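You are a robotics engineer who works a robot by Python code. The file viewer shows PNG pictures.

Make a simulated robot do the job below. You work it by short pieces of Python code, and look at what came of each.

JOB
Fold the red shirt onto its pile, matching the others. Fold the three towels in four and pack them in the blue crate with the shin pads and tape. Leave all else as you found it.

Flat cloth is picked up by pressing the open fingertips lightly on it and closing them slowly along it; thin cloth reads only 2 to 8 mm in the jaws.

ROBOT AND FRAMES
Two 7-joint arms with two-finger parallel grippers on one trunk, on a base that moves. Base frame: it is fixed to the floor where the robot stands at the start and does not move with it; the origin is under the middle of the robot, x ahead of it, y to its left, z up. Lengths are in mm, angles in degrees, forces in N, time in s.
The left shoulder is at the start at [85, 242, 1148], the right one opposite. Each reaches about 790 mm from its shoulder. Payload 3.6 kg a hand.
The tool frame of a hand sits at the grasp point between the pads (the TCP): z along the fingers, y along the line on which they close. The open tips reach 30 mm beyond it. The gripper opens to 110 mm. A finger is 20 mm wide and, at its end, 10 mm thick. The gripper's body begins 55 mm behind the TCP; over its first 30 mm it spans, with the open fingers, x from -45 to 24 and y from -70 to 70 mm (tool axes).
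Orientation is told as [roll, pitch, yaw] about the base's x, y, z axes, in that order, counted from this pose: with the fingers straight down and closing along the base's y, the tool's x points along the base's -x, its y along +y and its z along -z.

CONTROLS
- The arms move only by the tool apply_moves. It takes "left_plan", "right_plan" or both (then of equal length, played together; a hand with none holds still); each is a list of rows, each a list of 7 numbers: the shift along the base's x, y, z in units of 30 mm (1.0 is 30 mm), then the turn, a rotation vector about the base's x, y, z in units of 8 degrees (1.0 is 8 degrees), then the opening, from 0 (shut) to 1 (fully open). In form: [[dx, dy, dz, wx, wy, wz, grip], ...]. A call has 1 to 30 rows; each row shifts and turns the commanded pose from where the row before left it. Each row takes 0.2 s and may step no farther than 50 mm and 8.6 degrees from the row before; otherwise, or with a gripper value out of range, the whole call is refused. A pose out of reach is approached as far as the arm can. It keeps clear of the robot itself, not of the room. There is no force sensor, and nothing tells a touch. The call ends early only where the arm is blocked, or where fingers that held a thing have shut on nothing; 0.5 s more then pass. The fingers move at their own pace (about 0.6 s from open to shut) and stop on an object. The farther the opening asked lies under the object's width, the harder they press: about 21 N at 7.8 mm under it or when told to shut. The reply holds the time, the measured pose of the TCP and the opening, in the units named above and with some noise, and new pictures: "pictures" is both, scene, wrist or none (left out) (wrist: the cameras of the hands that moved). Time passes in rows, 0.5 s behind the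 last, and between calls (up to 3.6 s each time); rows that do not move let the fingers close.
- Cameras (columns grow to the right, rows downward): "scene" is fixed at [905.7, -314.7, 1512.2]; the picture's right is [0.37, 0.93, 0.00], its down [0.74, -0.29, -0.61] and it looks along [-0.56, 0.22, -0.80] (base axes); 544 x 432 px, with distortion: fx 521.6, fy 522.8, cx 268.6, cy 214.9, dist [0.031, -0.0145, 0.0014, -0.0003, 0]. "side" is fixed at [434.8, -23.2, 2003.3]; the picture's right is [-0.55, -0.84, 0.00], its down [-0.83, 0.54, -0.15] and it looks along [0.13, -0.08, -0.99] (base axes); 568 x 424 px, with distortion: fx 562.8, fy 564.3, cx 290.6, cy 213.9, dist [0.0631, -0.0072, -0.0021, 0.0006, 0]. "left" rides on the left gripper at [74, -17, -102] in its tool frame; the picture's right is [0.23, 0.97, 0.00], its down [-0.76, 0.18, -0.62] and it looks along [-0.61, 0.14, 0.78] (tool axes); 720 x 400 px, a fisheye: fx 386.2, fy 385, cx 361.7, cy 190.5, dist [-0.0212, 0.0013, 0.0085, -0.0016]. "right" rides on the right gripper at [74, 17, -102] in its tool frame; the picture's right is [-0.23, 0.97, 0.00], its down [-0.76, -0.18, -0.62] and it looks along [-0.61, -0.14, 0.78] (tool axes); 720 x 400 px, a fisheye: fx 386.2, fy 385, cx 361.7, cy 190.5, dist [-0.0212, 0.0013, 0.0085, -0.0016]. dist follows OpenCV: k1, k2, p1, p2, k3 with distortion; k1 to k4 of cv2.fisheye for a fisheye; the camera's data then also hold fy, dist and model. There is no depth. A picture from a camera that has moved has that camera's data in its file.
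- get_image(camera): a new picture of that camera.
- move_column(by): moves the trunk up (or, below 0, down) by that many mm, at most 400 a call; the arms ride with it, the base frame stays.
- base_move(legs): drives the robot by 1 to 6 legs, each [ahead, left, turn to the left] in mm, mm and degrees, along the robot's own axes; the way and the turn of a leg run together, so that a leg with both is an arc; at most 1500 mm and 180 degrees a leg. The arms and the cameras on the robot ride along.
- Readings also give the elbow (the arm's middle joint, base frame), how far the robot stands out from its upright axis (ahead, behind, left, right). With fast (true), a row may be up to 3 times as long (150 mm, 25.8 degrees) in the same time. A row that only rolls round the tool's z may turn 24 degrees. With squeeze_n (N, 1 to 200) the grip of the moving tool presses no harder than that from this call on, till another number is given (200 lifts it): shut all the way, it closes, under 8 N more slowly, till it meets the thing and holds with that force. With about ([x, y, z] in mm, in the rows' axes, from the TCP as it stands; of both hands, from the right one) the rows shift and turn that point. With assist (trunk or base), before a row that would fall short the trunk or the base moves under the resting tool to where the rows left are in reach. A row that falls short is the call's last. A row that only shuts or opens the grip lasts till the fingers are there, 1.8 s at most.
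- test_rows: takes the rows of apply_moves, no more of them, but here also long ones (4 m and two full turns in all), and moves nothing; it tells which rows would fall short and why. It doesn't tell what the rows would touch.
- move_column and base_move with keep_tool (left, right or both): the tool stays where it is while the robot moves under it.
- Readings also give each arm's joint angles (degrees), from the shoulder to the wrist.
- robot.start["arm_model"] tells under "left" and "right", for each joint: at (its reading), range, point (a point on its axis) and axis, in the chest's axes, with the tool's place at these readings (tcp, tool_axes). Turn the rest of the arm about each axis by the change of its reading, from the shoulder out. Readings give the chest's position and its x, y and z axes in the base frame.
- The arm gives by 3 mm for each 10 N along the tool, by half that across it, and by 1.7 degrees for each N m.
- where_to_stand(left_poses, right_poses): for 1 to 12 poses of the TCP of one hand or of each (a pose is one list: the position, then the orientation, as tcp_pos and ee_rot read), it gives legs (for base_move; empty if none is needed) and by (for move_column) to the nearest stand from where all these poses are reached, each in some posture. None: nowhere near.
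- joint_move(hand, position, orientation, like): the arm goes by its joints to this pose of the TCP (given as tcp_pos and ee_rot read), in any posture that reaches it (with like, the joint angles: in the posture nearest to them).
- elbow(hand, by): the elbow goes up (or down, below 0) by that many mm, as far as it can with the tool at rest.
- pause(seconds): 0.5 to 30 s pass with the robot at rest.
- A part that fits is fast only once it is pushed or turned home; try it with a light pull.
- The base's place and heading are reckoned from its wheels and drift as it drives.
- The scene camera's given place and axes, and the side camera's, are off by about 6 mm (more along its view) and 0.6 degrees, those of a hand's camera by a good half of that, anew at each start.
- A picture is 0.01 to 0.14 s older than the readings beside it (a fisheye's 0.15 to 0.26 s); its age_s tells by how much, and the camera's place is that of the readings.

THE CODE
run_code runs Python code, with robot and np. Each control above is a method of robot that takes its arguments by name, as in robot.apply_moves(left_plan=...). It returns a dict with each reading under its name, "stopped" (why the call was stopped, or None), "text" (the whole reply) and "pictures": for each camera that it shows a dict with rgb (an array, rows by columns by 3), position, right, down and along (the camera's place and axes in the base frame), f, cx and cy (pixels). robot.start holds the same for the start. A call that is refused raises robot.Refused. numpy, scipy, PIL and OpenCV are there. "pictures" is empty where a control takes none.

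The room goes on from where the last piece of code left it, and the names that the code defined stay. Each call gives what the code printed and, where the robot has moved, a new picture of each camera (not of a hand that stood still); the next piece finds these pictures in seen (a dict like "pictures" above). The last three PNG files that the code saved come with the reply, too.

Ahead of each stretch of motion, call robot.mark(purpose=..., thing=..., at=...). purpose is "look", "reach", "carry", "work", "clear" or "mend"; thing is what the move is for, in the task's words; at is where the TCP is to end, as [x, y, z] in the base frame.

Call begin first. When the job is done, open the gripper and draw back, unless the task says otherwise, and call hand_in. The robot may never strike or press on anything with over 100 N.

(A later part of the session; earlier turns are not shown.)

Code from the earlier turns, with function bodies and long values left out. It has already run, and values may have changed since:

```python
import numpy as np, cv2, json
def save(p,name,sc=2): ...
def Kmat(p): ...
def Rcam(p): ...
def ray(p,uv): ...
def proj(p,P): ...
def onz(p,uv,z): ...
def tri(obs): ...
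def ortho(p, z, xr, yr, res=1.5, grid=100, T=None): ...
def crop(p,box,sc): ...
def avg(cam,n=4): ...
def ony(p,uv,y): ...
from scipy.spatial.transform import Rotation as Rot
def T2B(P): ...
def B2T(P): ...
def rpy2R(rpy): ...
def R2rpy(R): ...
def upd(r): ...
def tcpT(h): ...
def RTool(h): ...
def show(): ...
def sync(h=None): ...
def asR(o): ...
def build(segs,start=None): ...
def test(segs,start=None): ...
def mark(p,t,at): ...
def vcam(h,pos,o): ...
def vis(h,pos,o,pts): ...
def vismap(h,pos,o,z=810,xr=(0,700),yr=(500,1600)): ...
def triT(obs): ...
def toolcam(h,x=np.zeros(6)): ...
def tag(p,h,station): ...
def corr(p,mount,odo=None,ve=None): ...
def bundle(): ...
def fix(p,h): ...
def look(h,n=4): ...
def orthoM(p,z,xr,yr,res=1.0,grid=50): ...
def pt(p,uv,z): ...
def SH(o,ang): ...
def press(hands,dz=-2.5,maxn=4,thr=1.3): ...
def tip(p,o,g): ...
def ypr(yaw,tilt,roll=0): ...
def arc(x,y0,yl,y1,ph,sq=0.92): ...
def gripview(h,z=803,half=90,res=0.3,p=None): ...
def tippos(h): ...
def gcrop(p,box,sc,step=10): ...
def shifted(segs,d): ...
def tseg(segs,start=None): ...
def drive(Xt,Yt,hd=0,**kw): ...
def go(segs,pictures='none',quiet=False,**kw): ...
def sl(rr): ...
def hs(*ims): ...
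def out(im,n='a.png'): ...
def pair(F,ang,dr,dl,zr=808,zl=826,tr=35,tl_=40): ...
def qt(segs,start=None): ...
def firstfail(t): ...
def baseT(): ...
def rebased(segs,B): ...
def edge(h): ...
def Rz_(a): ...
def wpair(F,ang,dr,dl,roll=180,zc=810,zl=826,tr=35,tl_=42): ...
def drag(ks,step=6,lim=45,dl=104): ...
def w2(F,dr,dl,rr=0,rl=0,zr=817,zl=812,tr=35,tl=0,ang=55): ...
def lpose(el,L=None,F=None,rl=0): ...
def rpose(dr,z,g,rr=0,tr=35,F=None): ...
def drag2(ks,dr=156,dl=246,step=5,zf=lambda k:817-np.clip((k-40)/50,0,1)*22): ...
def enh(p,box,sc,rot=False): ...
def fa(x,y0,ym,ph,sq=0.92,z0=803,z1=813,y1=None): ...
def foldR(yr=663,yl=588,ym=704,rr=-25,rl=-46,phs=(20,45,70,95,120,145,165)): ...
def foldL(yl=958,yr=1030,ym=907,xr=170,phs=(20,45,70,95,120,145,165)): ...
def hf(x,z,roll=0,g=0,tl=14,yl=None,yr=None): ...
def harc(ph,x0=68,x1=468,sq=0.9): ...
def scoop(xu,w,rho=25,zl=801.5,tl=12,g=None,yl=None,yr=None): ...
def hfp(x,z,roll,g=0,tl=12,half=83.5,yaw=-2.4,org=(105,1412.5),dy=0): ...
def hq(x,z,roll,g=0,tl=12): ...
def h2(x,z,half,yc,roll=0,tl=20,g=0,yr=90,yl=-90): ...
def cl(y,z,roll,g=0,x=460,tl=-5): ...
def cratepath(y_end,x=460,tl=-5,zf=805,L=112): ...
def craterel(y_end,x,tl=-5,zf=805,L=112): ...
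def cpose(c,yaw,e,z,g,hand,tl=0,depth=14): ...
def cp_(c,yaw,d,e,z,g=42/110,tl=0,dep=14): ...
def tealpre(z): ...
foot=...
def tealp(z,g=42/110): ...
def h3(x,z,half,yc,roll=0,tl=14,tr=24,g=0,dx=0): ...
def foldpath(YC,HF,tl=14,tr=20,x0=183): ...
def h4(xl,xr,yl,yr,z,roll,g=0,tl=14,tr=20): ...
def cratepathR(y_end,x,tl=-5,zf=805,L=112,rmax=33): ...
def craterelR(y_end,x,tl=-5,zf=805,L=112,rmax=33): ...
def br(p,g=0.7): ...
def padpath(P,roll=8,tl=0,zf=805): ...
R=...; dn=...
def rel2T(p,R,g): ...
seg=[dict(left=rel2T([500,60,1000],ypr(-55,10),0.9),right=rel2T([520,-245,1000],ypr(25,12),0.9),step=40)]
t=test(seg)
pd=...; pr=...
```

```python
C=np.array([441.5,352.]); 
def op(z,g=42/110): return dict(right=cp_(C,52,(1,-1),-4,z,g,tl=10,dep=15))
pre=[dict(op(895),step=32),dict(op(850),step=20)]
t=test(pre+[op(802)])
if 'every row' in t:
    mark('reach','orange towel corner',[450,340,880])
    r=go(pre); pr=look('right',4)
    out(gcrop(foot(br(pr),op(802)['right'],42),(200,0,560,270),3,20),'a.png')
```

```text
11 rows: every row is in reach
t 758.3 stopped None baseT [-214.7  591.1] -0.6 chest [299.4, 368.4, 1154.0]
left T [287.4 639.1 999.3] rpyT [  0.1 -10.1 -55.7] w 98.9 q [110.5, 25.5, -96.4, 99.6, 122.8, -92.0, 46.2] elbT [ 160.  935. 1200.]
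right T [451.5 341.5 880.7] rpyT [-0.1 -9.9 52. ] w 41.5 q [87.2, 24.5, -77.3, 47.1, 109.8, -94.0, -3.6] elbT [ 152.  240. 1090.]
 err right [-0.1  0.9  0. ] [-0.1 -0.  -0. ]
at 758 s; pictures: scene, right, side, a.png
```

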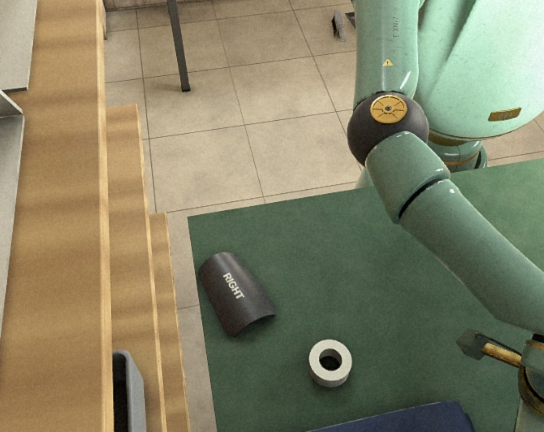

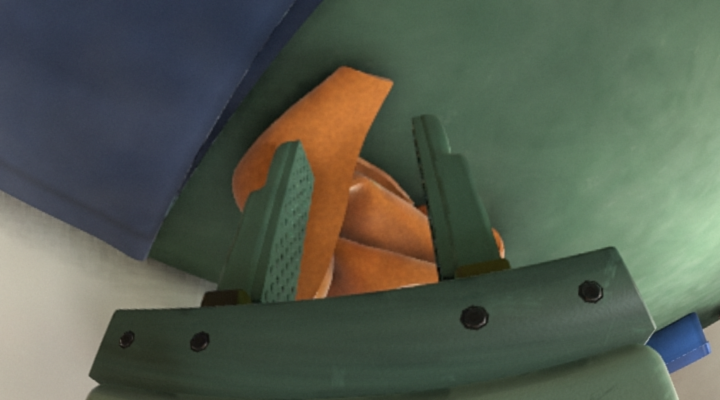

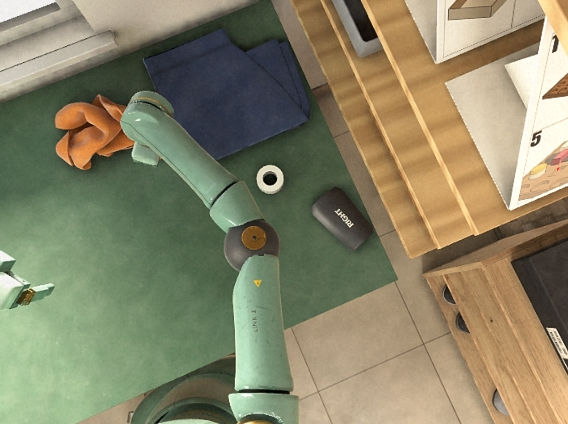

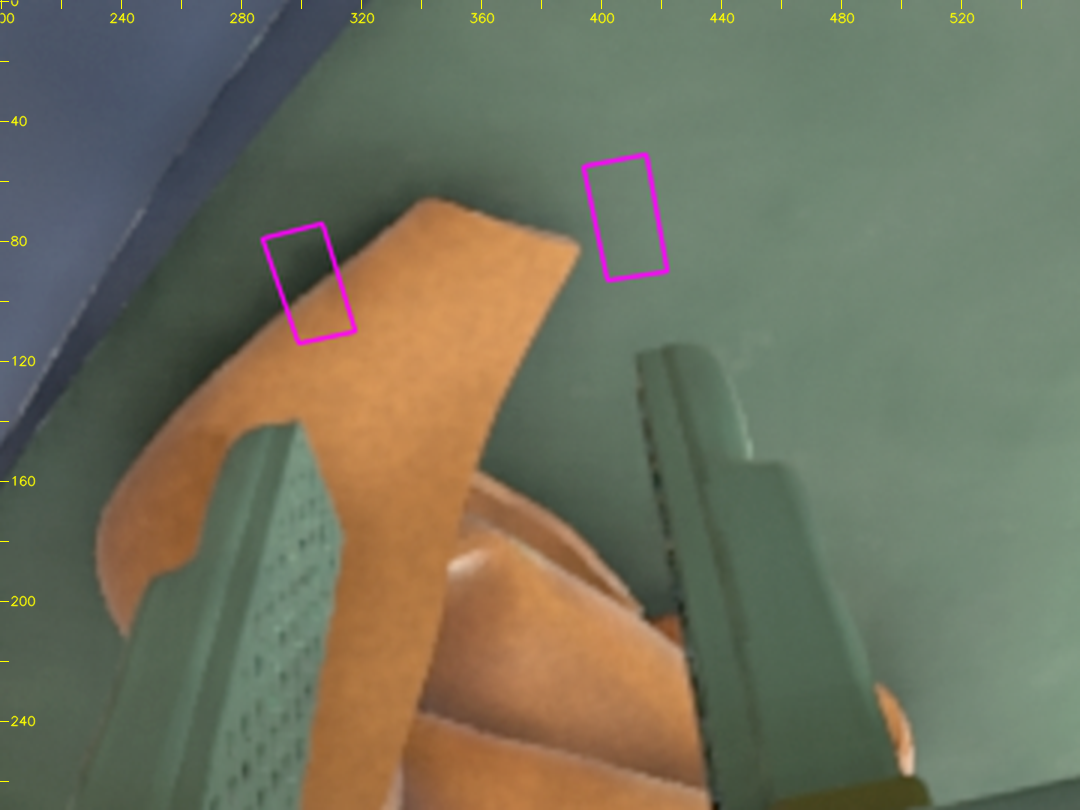

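```python
def op(z,g=42/110): return dict(right=cp_(C,52,(1,-1),-1,z,g,tl=10,dep=15))
r=go([dict(op(818),step=16),dict(op(807),step=9),dict(op(802.5),n=2),dict(right=(None,None,0),n=6),dict(right=(None,None,0),n=1)])
mark('work','orange towel: lift by a corner',[440,350,865])
r=go([dict(right=tip([445,352,835],ypr(52,10),0),step=10)])
```

```text
t 767.4 stopped None baseT [-214.7  591.1] -0.6 chest [299.1, 368.6, 1154.1]
left T [287.1 639.2 999.4] rpyT [  0.1 -10.1 -55.7] w 98.9 q [110.5, 25.5, -96.4, 99.6, 122.8, -92.0, 46.2] elbT [ 160.  935. 1200.]
right T [453.6 343.6 836.2] rpyT [ -0.5 -10.2  52.2] w 8.4 q [83.2, 21.4, -76.6, 41.0, 105.6, -87.9, -9.5] elbT [ 152.  256. 1069.]
 err right [0.1 0.6 3. ] [-0.1 -0.5  0.1]
t 768.7 stopped None baseT [-214.8  591.1] -0.6 chest [299.3, 368.2, 1154.9]
left T [287.5 639.1 999.2] rpyT [  0.1 -10.1 -55.7] w 98.9 q [110.4, 25.4, -96.4, 99.6, 122.7, -91.9, 46.1] elbT [ 160.  935. 1200.]
right T [445.1 354.1 865.7] rpyT [ -0.3 -10.   52.2] w 3.1 q [86.0, 24.8, -79.4, 50.0, 108.8, -91.0, -2.1] elbT [ 150.  239. 1084.]
 err right [-0.6  1.1  0. ] [-0.2 -0.2  0.1]
at 769 s; pictures: scene, right, side
```

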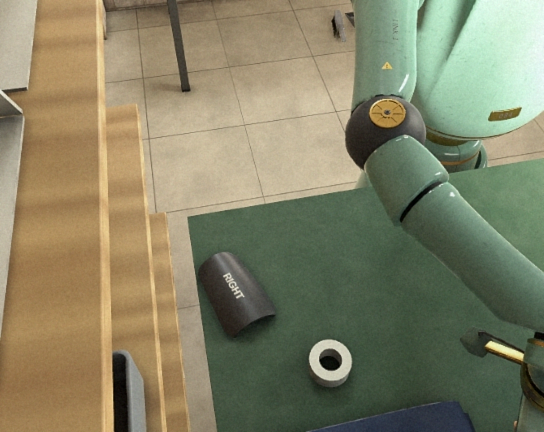

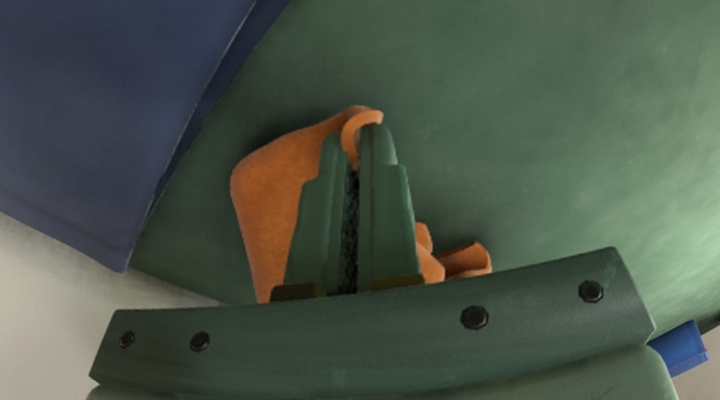

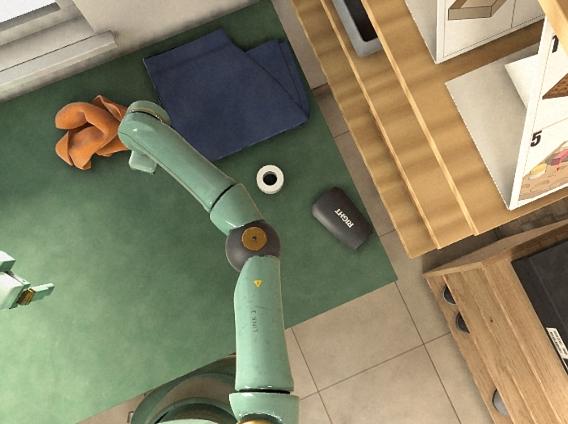

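```python
for tl in (25,35,45):
    seg=[dict(right=tip([430,405,950],ypr(55,12),0),step=24),dict(right=tip([385,425,1100],ypr(62,tl*0.7),0),step=30),dict(right=tip([300,390,1205],ypr(72,tl),0),left=([250,660,1010],ypr(-80,30),0.9),step=30),dict(right=tip([255,350,1218],ypr(80,tl),0),left=([240,620,1010],ypr(-90,48),0.9),step=18)]
    t=test(seg)
    if 'every row' in t: break
if 'every row' in t:
    mark('work','orange towel: hang it by a corner',[255,340,1245])
    r=go(seg)
    pl=look('left',5); ps=look('scene',5); pd=look('side',5)
    out(br(pl)['rgb'],'a.png')
```

```text
21 rows: right hand would fall short: row 20, 21 (row 20: joint 5 at its end (1 is at the shoulder); short by 8.0 mm and 1.0 degrees; another posture of the arm reaches the last pose; with assist the robot looks for a place from which the rows are in reach)
21 rows: right hand would fall short: row 21 (row 21: joint 5 at its end (1 is at the shoulder); short by 8.0 mm and 1.0 degrees; another posture of the arm reaches the last pose; with assist the robot looks for a place from which the rows are in reach)
21 rows: every row is in reach
t 773.9 stopped None baseT [-214.7  591.1] -0.6 chest [299.0, 368.3, 1155.2]
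left T [ 240.   620.2 1009.3] rpyT [ -0.1 -48.  -89.8] w 98.9 q [84.7, 42.6, -73.8, 113.9, 117.5, -64.2, -7.2] elbT [ 113. 1019. 1093.]
right T [ 252.8  337.1 1245.6] rpyT [ -0.2 -45.   80. ] w 2.9 q [108.3, 58.8, -56.7, 93.7, 163.3, -112.8, 6.3] elbT [  39.   91. 1193.]
 err left [ 0.   0.2 -0.7] [-0.   0.1  0.1]
 err right [ 0.3  1.4 -0.3] [-0.  -0.1 -0.1]
at 776 s; pictures: scene, right, left, side, a.png
```

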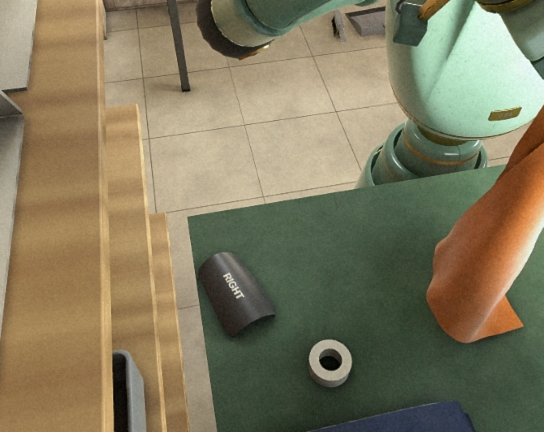

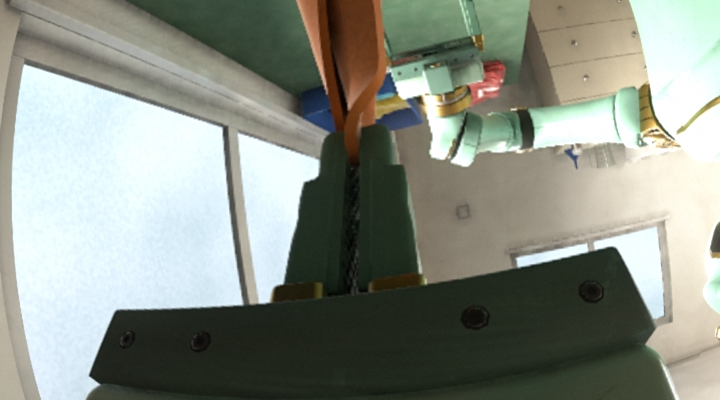

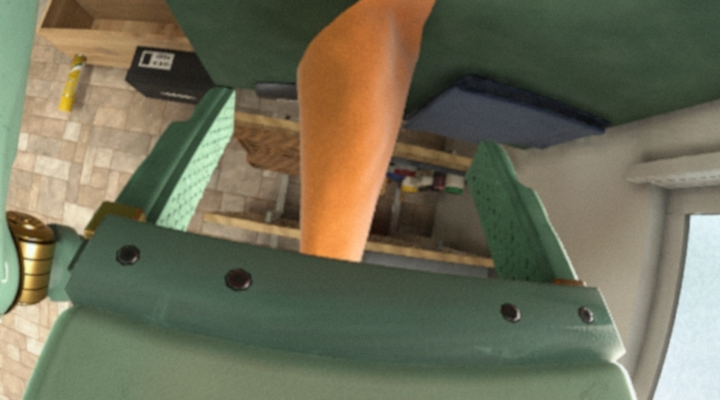

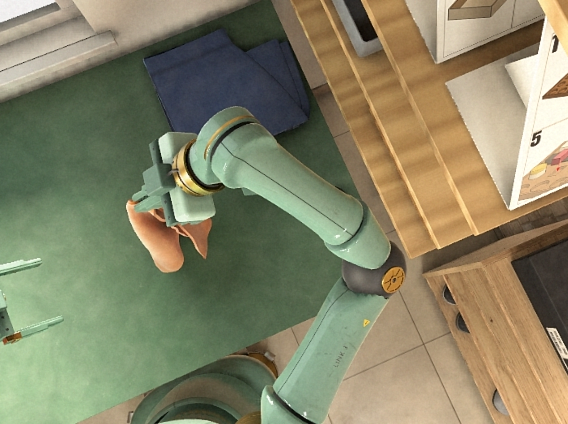

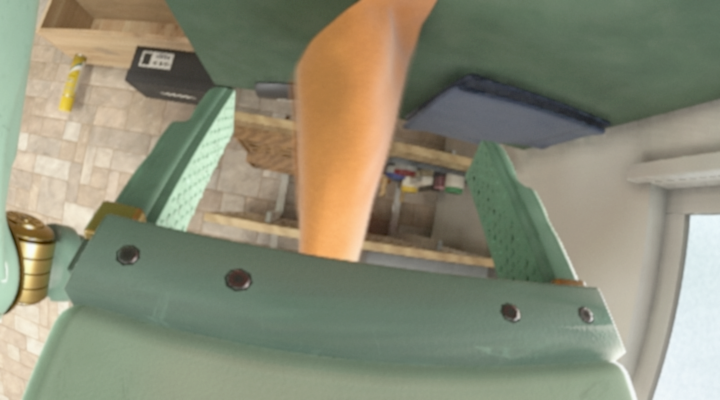

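```python
ps=look('scene',8); pd=look('side',8); pl=look('left',4); pr=look('right',4)
out(hs(gcrop(br(ps),(400,100,544,360),3.6,20),gcrop(br(pd),(110,180,230,290),7,20)),'a.png')
out(hs(gcrop(br(pr),(280,0,420,180),5,20),gcrop(br(pl),(260,0,460,270),3.3,20)),'b.png')
for z in (1100,1000,940,880,830):
    P=T2B(np.array([[255,350,z]])); print(z,proj(ps,P).round(),proj(pd,P).round(),proj(pl,P).round())
```

```text
1100 [[517. 174.]] [[168. 216.]] [[318. 286.]]
1000 [[486. 230.]] [[180. 224.]] [[334. 191.]]
940 [[470. 257.]] [[186. 229.]] [[344. 135.]]
880 [[457. 281.]] [[191. 233.]] [[354.  82.]]
830 [[447. 299.]] [[196. 236.]] [[361.  41.]]
at 780 s; pictures: a.png, b.png
```

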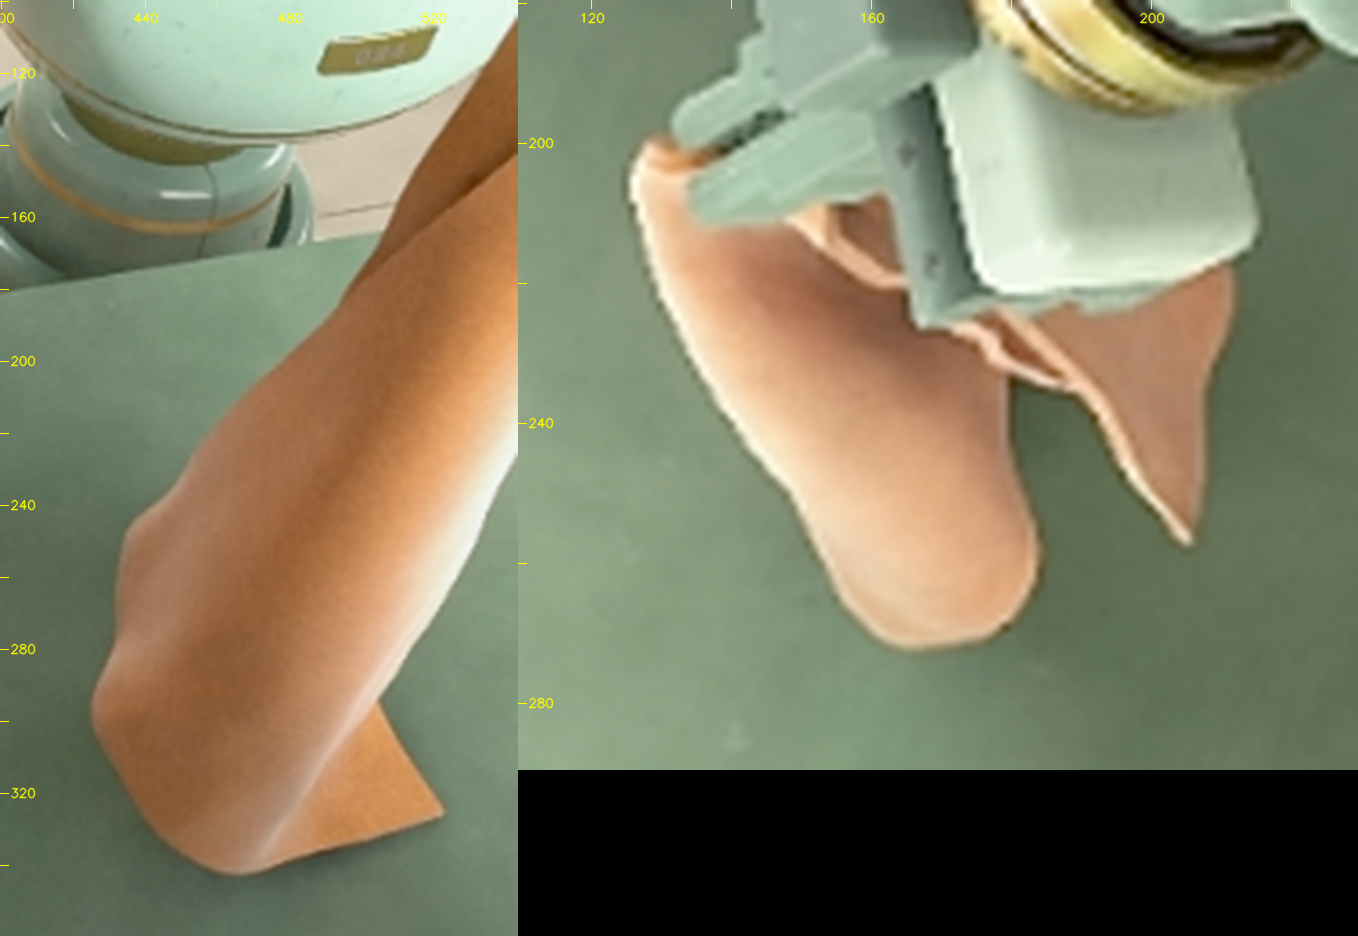

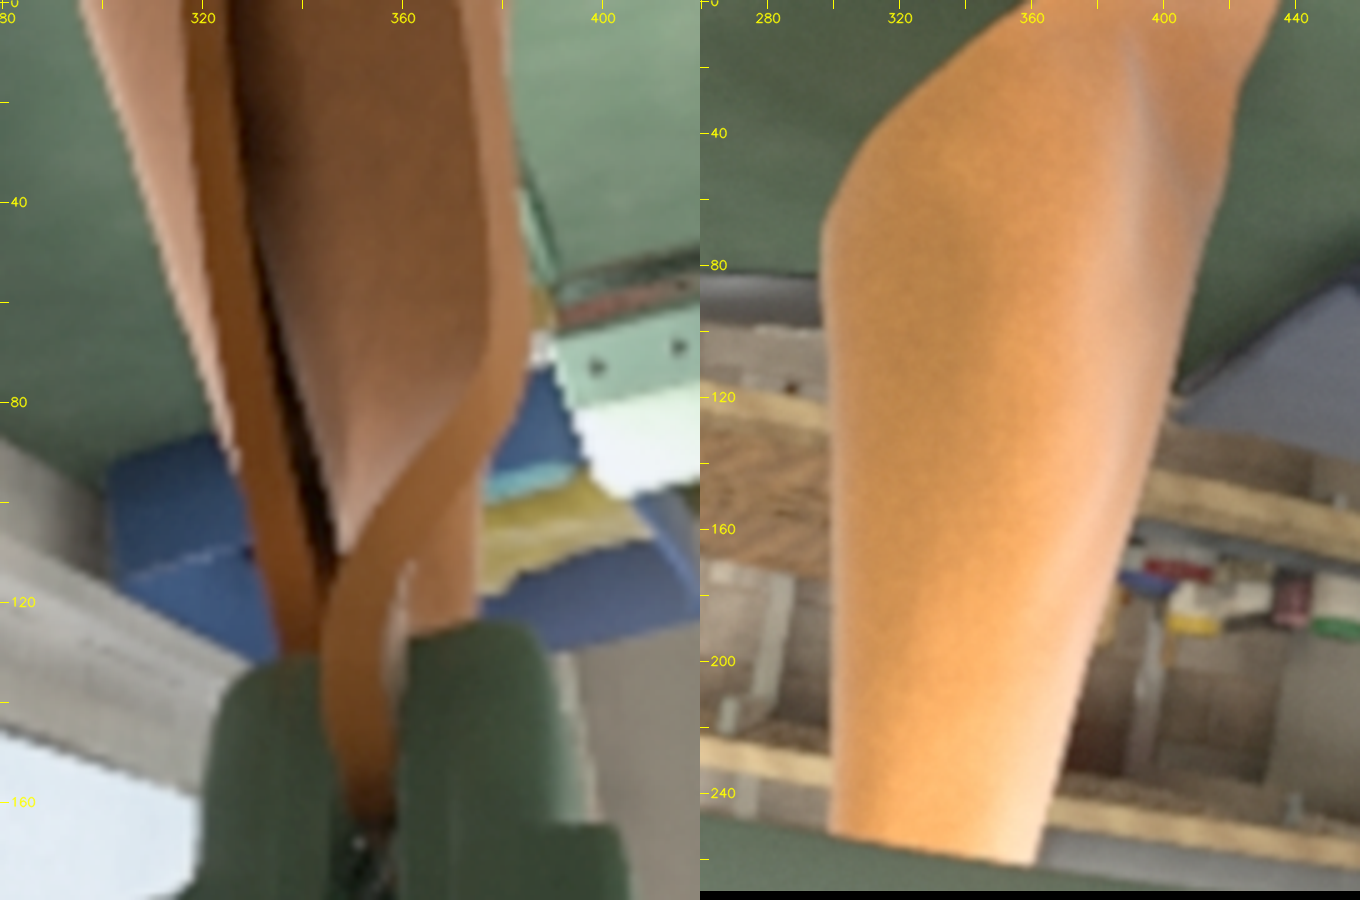

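```python
for a in ((436,245),(434,252),(426,296),(432,278)):
    print(a,triT([(ps,a),(pd,(205.5,257))]))
print('bottom corner',[pt(ps,(523,326),z).round() for z in (805,830,860)])
print('bottom lobe',[pt(ps,(465,342),z).round() for z in (805,830,860,900)])
print('side lobe',[pt(pd,(170,272),z).round() for z in (805,860,900,940)])
print('left lobe',triT([(pd,(168,272)),(pl,(298,68))]))
print(edge('right'))
```

```text
(436, 245) (array([197.4, 341.5, 887.5]), [0.2, 0.2])
(434, 252) (array([199.3, 342.7, 871.5]), [0.8, 0.8])
(426, 296) (array([213.4, 353.4, 761. ]), [1.7, 1.7])
(432, 278) (array([208.1, 350.3, 810.4]), [0.7, 0.7])
bottom corner [array([307., 451., 805.]), array([316., 436., 830.]), array([327., 417., 860.])]
bottom lobe [array([314., 358., 805.]), array([322., 346., 830.]), array([333., 332., 860.]), array([347., 313., 900.])]
side lobe [array([209., 431., 805.]), array([202., 421., 860.]), array([196., 415., 900.]), array([191., 408., 940.])]
left lobe (array([197.9, 417.8, 901.7]), [0.2, 0.2])
[ 255.43008095  351.34194061 1217.66941138]
at 780 s; pictures: none, as the robot has not moved
```

```python
ok=False
for X in (390,410,370):
  for tlr in (55,62,48):
    for tll in (75,68,60):
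        seg=[dict(right=tip([X-60,450,1275],ypr(80,(45+tlr)/2),0),left=([200,620,1020],ypr(-50,60),0.7),step=22),dict(right=tip([X,560,1305],ypr(80,tlr),0),left=([X-57-125,560,1000],ypr(-8,tll),0.55),step=18)]
        fin=[dict(left=([X-57-15,550,985],ypr(-8,tll),0.55))]
        t=qt(seg+fin)
        if 'every row' in t: ok=True; break
    if ok: break
  if ok: break
print(X,tlr,tll,t[:400])
if ok: t=test(seg+fin)
```

```text
410 55 68 every row is in reach
18 rows: every row is in reach
at 780 s; pictures: scene, side
```

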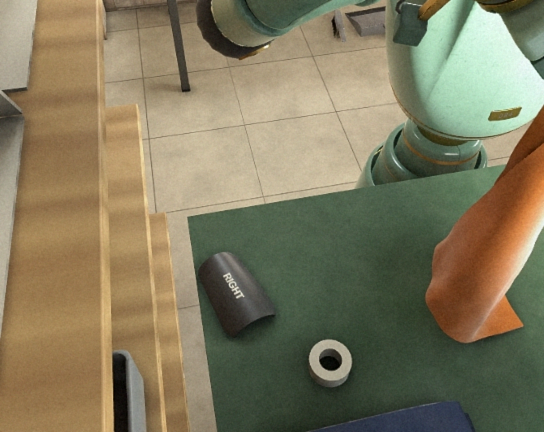

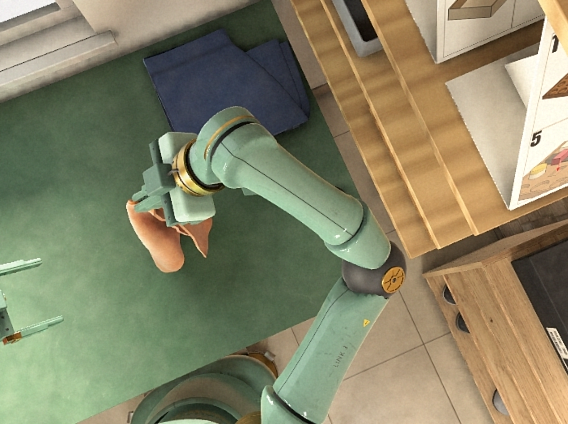

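```python
mark('reach','second corner of the orange towel',[228,560,1000])
r=go(seg)
r=upd(robot.pause(seconds=1.5))
pl=look('left',5); pd=look('side',6); pr=look('right',2)
out(br(pl)['rgb'],'a.png'); out(gcrop(br(pd),(0,120,160,280),6,20),'b.png')
```

```text
t 783.8 stopped None baseT [-214.8  591.1] -0.6 chest [299.3, 368.1, 1154.4]
left T [228.1 559.7 998.5] rpyT [  0.7 -68.2  -8.6] w 60.0 q [57.4, 7.3, -76.0, 127.6, 34.9, -138.0, 117.3] elbT [104. 840. 943.]
right T [ 406.6  542.4 1329.5] rpyT [ -0.2 -54.7  80. ] w 2.9 q [119.3, 7.7, -50.2, 33.6, 142.2, -110.5, -5.4] elbT [ 152.  324. 1271.]
 err left [ 0.1 -0.3 -1.5] [ 0.2 -0.2  0. ]
 err right [-0.1  1.2 -0.5] [-0.3 -0.1 -0.2]
at 787 s; pictures: scene, right, left, side, a.png, b.png
```

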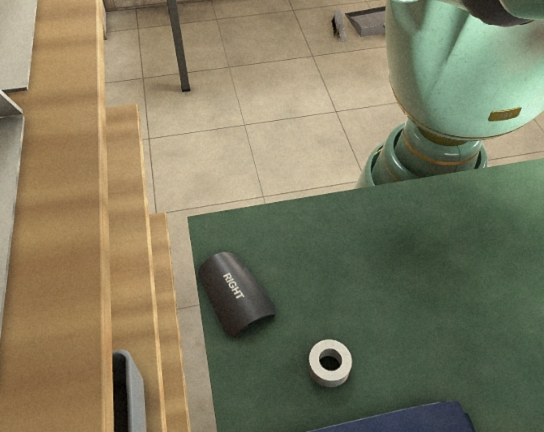

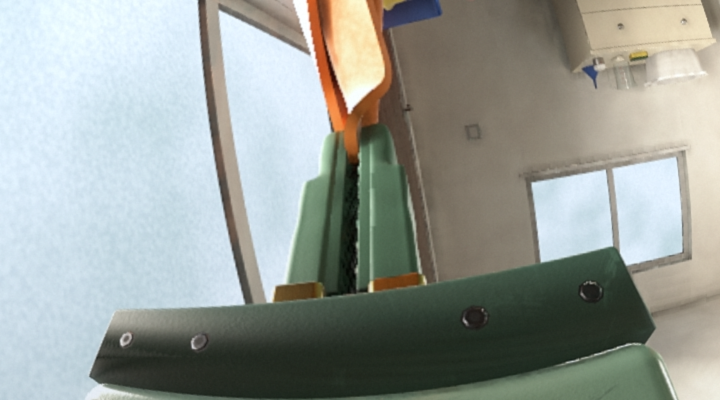

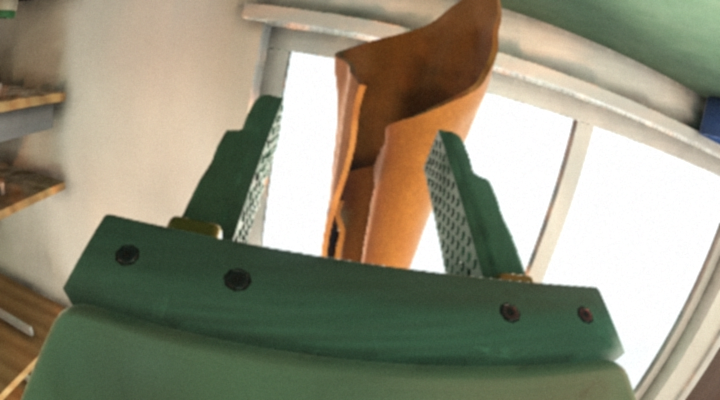

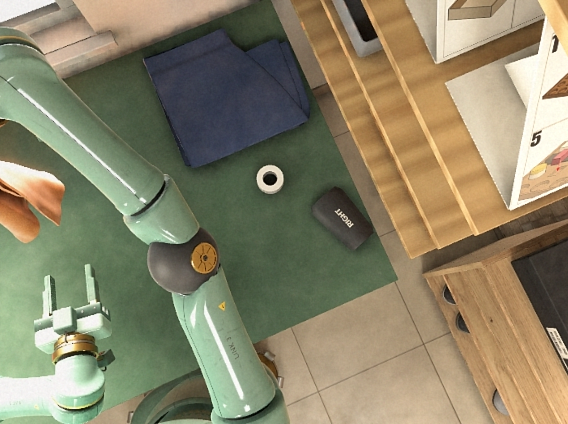

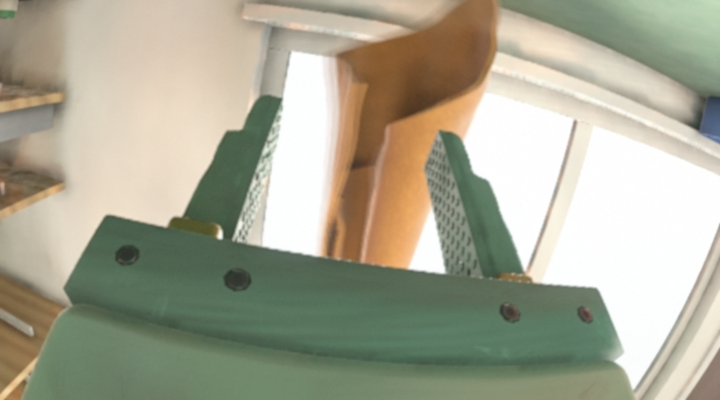

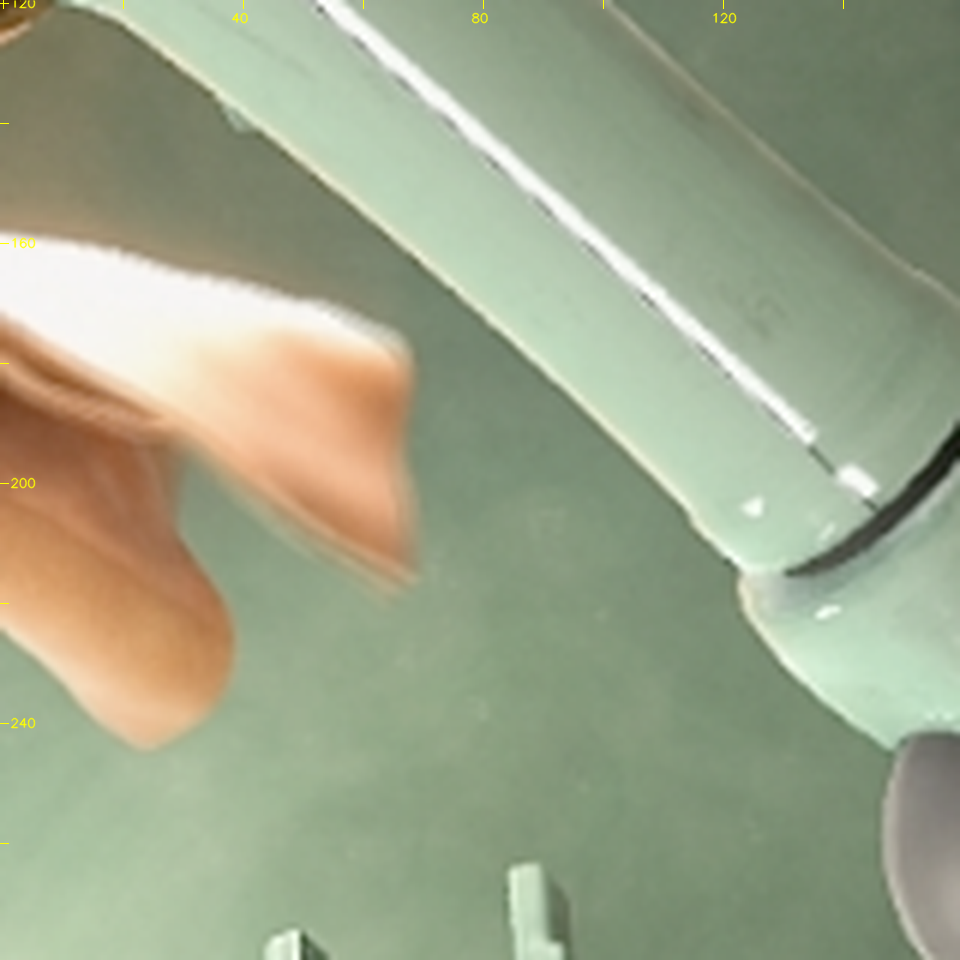

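```python
pl=look('left',4); pd=look('side',4)
out(hs(gcrop(br(pl),(300,0,520,270),3.6,20),gcrop(br(pd),(0,140,110,270),7,20)),'a.png')
print(triT([(pl,(365,87)),(pd,(67,216))]),triT([(pl,(337,55)),(pd,(67,180))]))
```

```text
(array([358.7, 545.2, 969.3]), [7.1, 7.1]) (array([428.7, 520.8, 950.1]), [0.9, 0.9])
at 790 s; pictures: a.png
```

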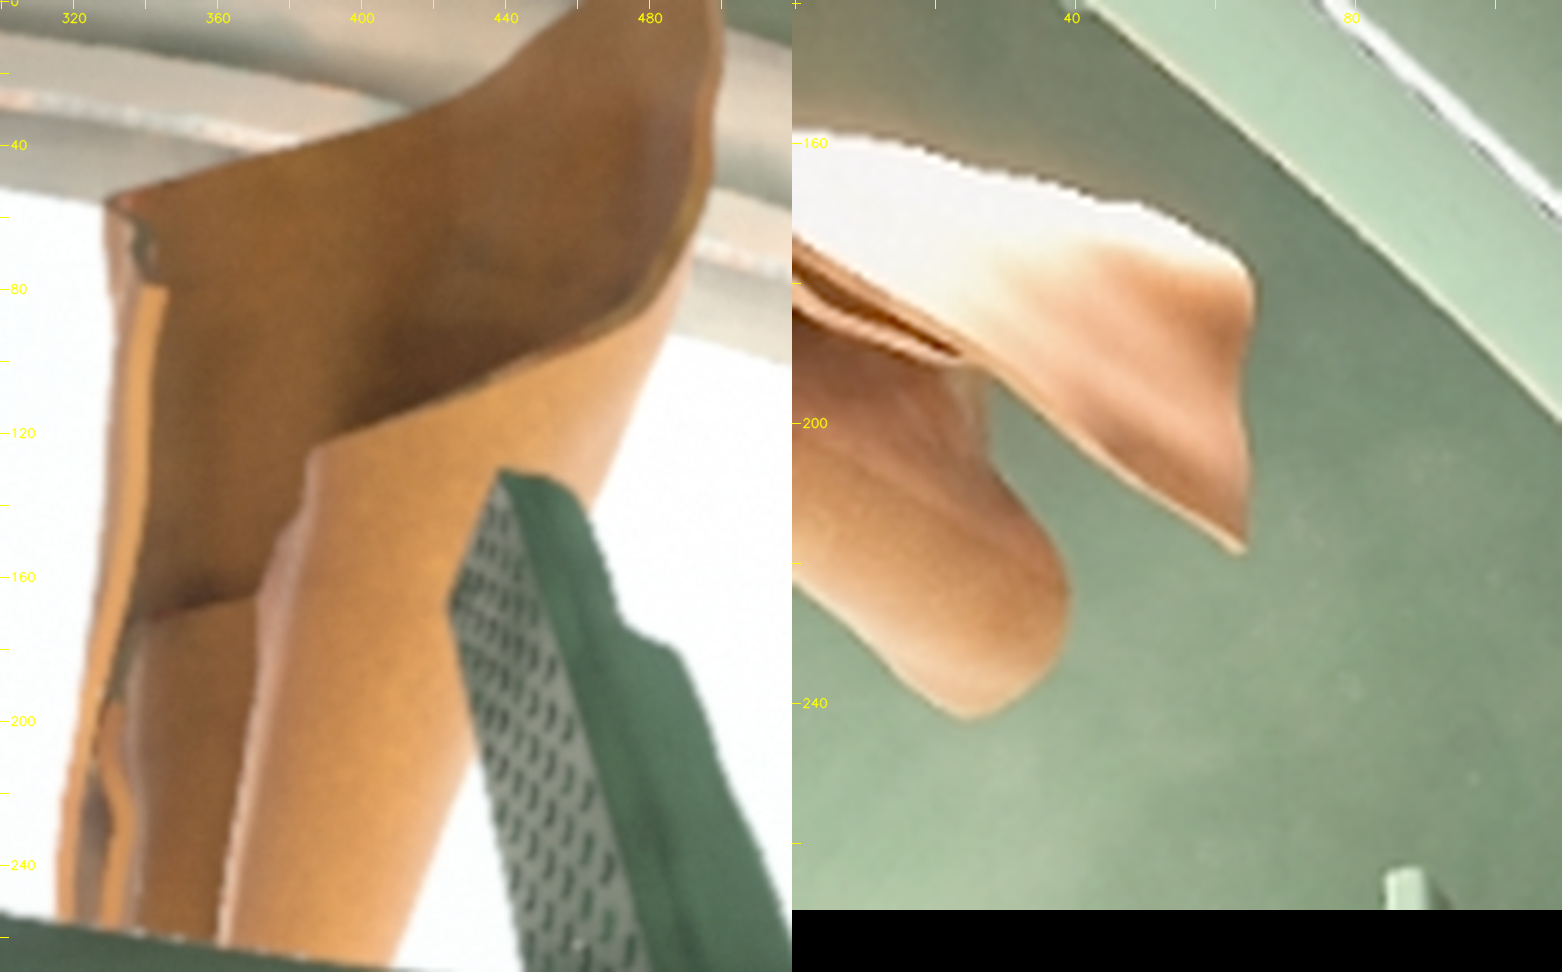

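```python
E=triT([(pl,(343,80)),(pd,(64,218))]); D=triT([(pl,(331,196)),(pd,(24,191))]); K=triT([(pl,(330,56)),(pd,(65,179))])
print('E',E,'D',D,'K',K); tp=edge('right'); print(tp,np.linalg.norm(E[0]-tp),np.linalg.norm(D[0]-tp))
print('lobe',triT([(pl,(460,90)),(pd,(27,242))]),triT([(pl,(387,125)),(pd,(39,222))]))
print('left cam',B2T(pl['position']))
```

```text
E (array([355.6, 540.3, 970.7]), [3.1, 3.1]) D (array([ 397. ,  550.3, 1064.1]), [8.7, 8.7]) K (array([429.8, 518.6, 953.1]), [3.0, 3.0])
[ 409.87762294  561.19866764 1304.44418032] 338.7742501412639 240.93554976894376
lobe (array([344.1, 616.3, 961.3]), [6.2, 6.2]) (array([359.7, 575. , 994.3]), [3.8, 3.8])
left cam [105.20238919 559.649779   967.93682324]
at 790 s; pictures: none, as the robot has not moved
```

```python
RLe=ypr(-15,70); ez=asR(RLe)[:,2]
def lt(p,g): return dict(left=(np.array(p,float)-30*ez,RLe,g))
Et=np.array([373,535,976.])
seg=[dict(lt(Et-48*ez,36/110),step=22)]
t=test(seg+[lt(Et,36/110)])
if 'every row' in t:
    mark('reach','second corner of the orange towel',Et-30*ez)
    r=go(seg); pl=look('left',4); pd=look('side',4)
    out(hs(gcrop(br(pl),(260,0,480,200),4,20),gcrop(br(pd),(20,170,120,270),8,10)),'a.png')
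    R=RTool('left'); tps=[tcpT('left')+30*R[:,2]+s_*23*R[:,1] for s_ in (1,-1)]
    print('tips in side',proj(pd,T2B(np.array(tps))).round(1),np.round(tps))
```

```text
6 rows: every row is in reach
t 791.4 stopped None baseT [-214.8  591.1] -0.6 chest [299.3, 368.3, 1154.2]
left T [ 302.4  554.4 1002.3] rpyT [  1.1 -70.1 -16. ] w 36.0 q [72.3, 15.6, -80.4, 118.7, 31.9, -107.9, 109.1] elbT [ 144.  884. 1011.]
right T [ 406.5  542.5 1329.5] rpyT [ -0.1 -54.8  79.9] w 2.9 q [119.3, 7.7, -50.2, 33.6, 142.3, -110.6, -5.4] elbT [ 152.  324. 1270.]
 err left [ 0.2  0.5 -0.4] [ 0.3 -0.2  0. ]
tips in side [[ 49.3 232.4]
 [ 75.5 228.6]] [[336. 569. 992.]
 [324. 525. 992.]]
at 793 s; pictures: scene, left, side, a.png
```

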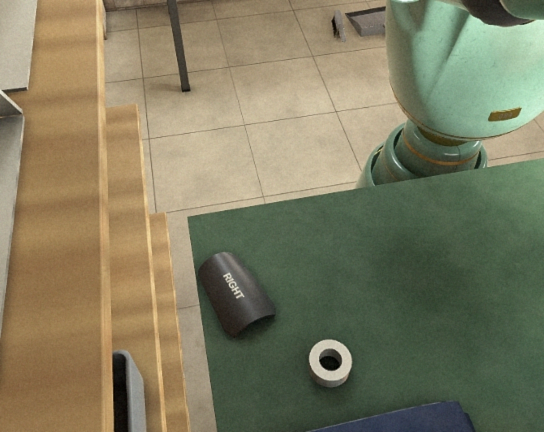

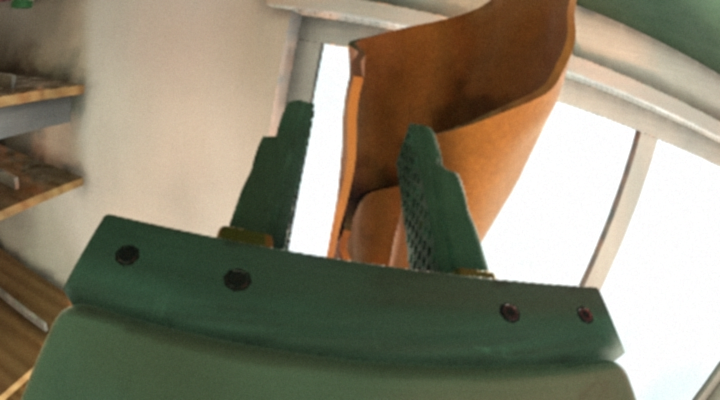

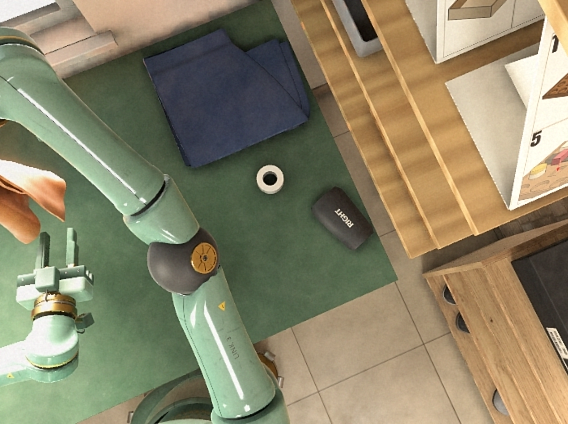

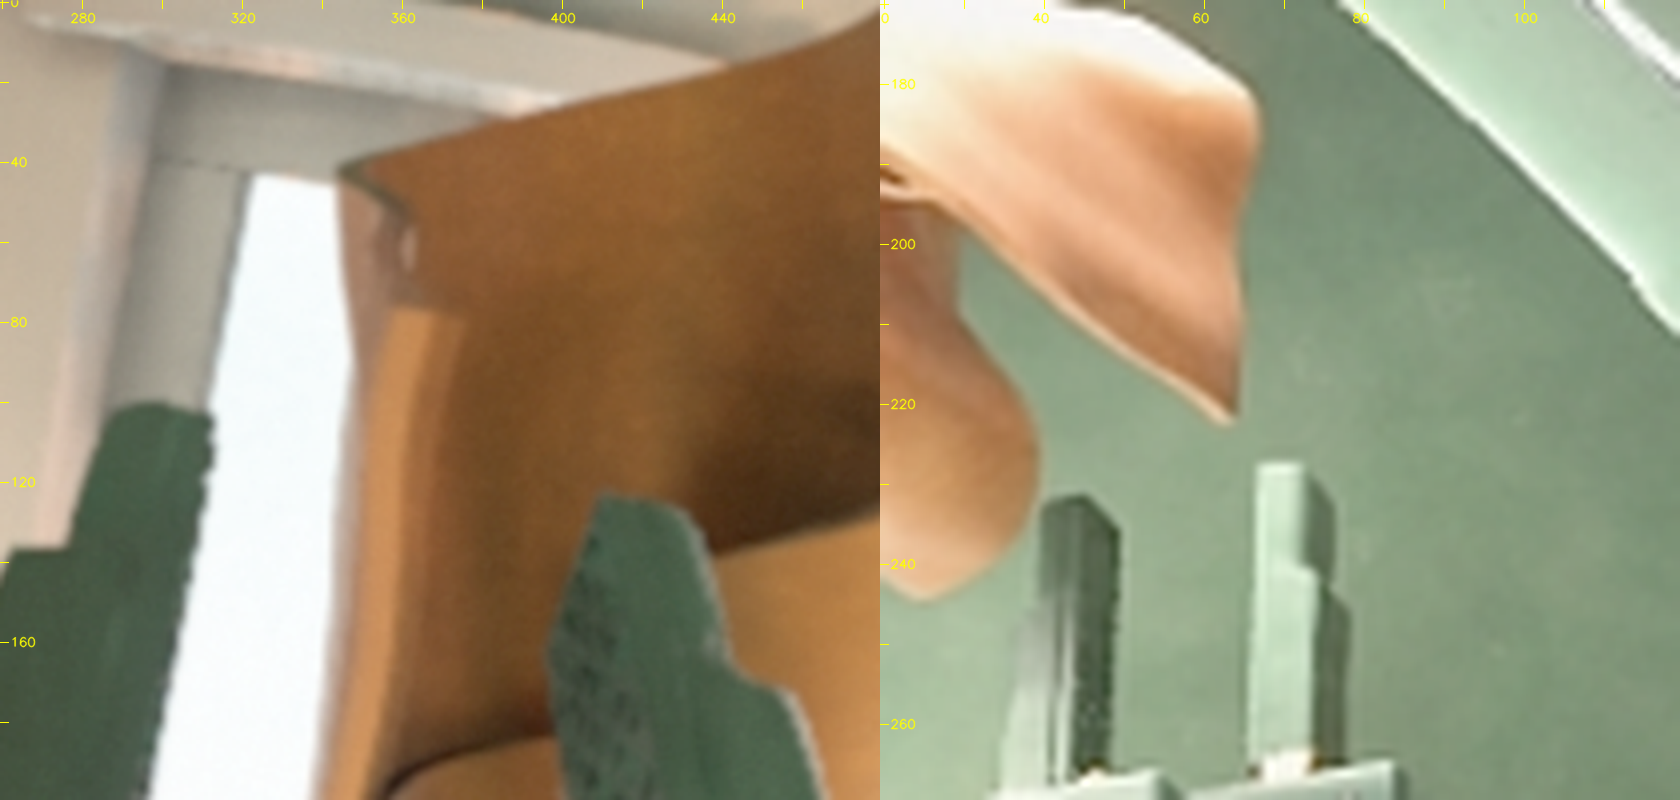

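```python
E2=triT([(pl,(362,77)),(pd,(66.5,221.5))]); print(E2)
fw=np.array([np.cos(np.radians(-16)),np.sin(np.radians(-16)),0])
Et=E2[0]+22*fw+[0,0,5]; print(Et)
r=go([dict(lt(Et,36/110),step=12)])
pl=look('left',2)
out(gcrop(br(pl),(260,0,480,260),3.5,20),'a.png')
```

```text
(array([348. , 541.2, 971.4]), [0.3, 0.3])
[369.14775731 535.13597817 976.4       ]
t 794.2 stopped None baseT [-214.7  591.1] -0.6 chest [299.2, 368.4, 1154.7]
left T [342.4 542.5 986.2] rpyT [  1.  -70.1 -16. ] w 36.0 q [75.1, 14.2, -83.0, 108.6, 28.0, -96.7, 106.9] elbT [ 152.  876. 1023.]
right T [ 406.6  542.5 1329.4] rpyT [ -0.1 -54.8  80. ] w 2.9 q [119.2, 7.8, -50.2, 33.7, 142.3, -110.5, -5.4] elbT [ 153.  324. 1271.]
 err left [ 0.5  0.  -0.5] [ 0.3 -0.2 -0.1]
at 794 s; pictures: scene, left, side, a.png
```

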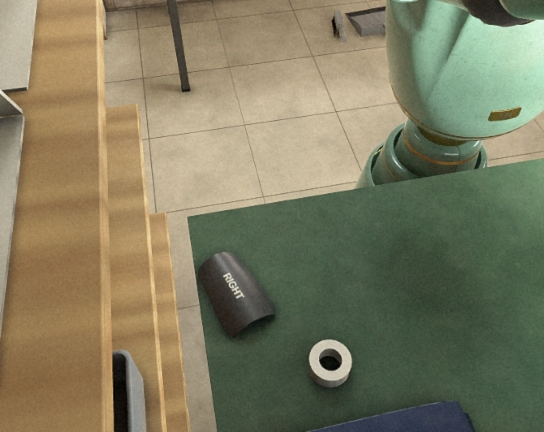

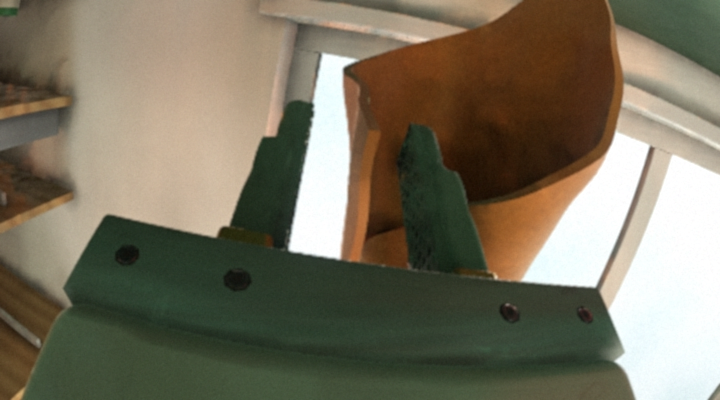

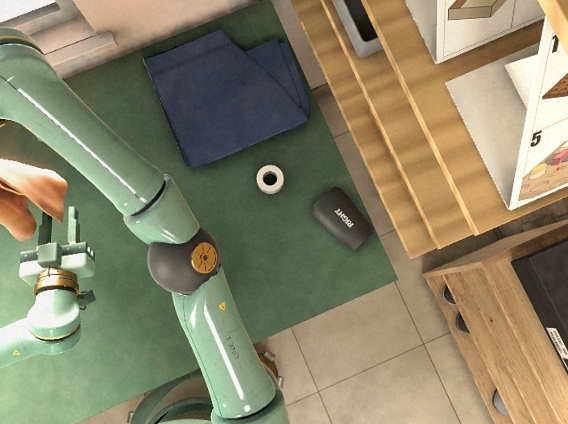

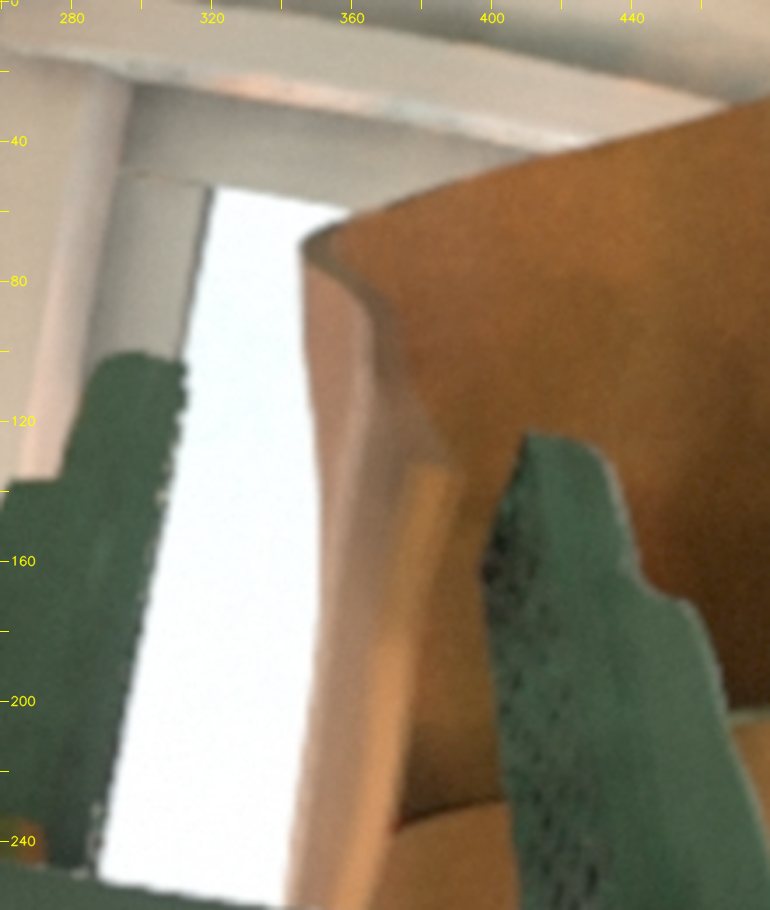

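```python
r=go([dict(left=(None,None,0),n=4),dict(left=(None,None,0),n=1)])
def RR_(yaw,lean,roll=0): return Rot.from_euler('y',-roll,degrees=True).as_matrix()@Rot.from_euler('x',lean,degrees=True).as_matrix()@asR(ypr(yaw,0))
def tc(p,R,g=0): R=asR(R); return (np.array(p,float)-30*R[:,2],R,g)
def h5(x,z,half,yc,roll=0,tl=8,lean=15,yr=-35,g=0,dx=0):
    return dict(left=tc([x+dx,yc+half,z],ypr(-90,tl,roll),g),right=tc([x-dx,yc-half,z],RR_(yr,lean,roll),g))
def swing(yr):
    o=[]
    for th,M,yl,tl,yw,ln in ((20,(365,560,1160),-50,58,55,50),(45,(315,575,1170),-80,38,20+yr*0.2,40),(70,(255,590,1170),-90,18,yr*0.6,28)):
        a=np.radians(th); d=np.array([0,np.sin(a),-np.cos(a)])*150; M=np.array(M,float); ex=np.array([-14*np.cos(a),0,0])
        o.append(dict(left=tc(M+d+ex,ypr(yl,tl)),right=tc(M-d-ex,RR_(yw,ln)),step=22))
    return o+[dict(h5(200,1165,152,600,yr=yr,lean=22),step=22)]
def fold5(yr,x0=185,H=158,yc=600,L=332):
    k=dict(yr=yr)
    return [dict(h5(x0,800+L+6,H,yc,0,lean=20,**k),step=12),dict(h5(x0+32,800+L-24,H,yc,0,lean=18,**k),step=16),dict(h5(x0+150,1010,H,yc,8,**k),step=20),dict(h5(x0+280,905,H,yc,22,**k),step=20),
            dict(h5(x0+245,935,H,yc,20,**k),step=16),dict(h5(x0+185,945,H,yc,18,**k),step=18),dict(h5(x0+125,915,H,yc,20,**k),step=18),dict(h5(x0+80,870,H,yc,24,**k),step=16)]
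for yr in (-60,-45,-30,-10):
    print(yr,qt(swing(yr)+fold5(yr)+[h5(228,818,158,600,32,yr=yr),h5(208,835,160,600,30,yr=yr)])[:700]); print()
```

```text
t 797.0 stopped None baseT [-214.7  591.1] -0.6 chest [299.2, 368.4, 1154.7]
left T [342.  543.2 985.6] rpyT [  0.9 -69.9 -15.9] w 3.1 q [75.0, 14.4, -82.9, 108.8, 28.1, -96.6, 106.8] elbT [ 151.  877. 1022.]
right T [ 406.6  542.5 1329.5] rpyT [ -0.1 -54.8  79.9] w 2.9 q [119.2, 7.7, -50.2, 33.7, 142.3, -110.5, -5.4] elbT [ 153.  324. 1271.]
 err left [ 0.1  0.8 -1.1] [ 0.3  0.  -0.1]
-60 left hand would fall short: row 13, 14 (row 13: joint 5, 7 at its end (1 is at the shoulder); short by 22.0 mm and 3.0 degrees; another posture of the arm reaches the last pose; with assist the robot looks for a place from which the rows are in reach)
right hand would fall short: row 3 (row 3: joint 5 at its end (1 is at the shoulder); short by 15.0 mm and 8.0 degrees; another posture of the arm reaches the last pose; with assist the robot looks for a place from which the rows are in reach)

-45 left hand would fall short: row 13, 14 (row 13: joint 5, 7 at its end (1 is at the shoulder); short by 22.0 mm and 3.0 degrees; another posture of the arm reaches the last pose; with assist the robot looks for a place from which the rows are in reach)
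right hand would fall short: row 3 (row 3: joint 5 at its end (1 is at the shoulder); short by 16.0 mm and 7.0 degrees; another posture of the arm reaches the last pose; with assist the robot looks for a place from which the rows are in reach)

-30 left hand would fall short: row 13, 14 (row 13: joint 5, 7 at its end (1 is at the shoulder); short by 22.0 mm and 3.0 degrees; another posture of the arm reaches the last pose; with assist the robot looks for a place from which the rows are in reach)
right hand would fall short: row 3 (row 3: joint 5 at its end (1 is at the shoulder); short by 14.0 mm and 6.0 degrees; another posture of the arm reaches the last pose; with assist the robot looks for a place from which the rows are in reach)

-10 left hand would fall short: row 13, 14 (row 13: joint 5, 7 at its end (1 is at the shoulder); short by 22.0 mm and 3.0 degrees; another posture of the arm reaches the last pose; with assist the robot looks for a place from which the rows are in reach)
right hand would fall short: row 3 (row 3: joint 5 at its end (1 is at the shoulder); short by 21.0 mm and 7.0 degrees; another posture of the arm reaches the last pose; with assist the robot looks for a place from which the rows are in reach)
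at 797 s; pictures: scene, left, side
```

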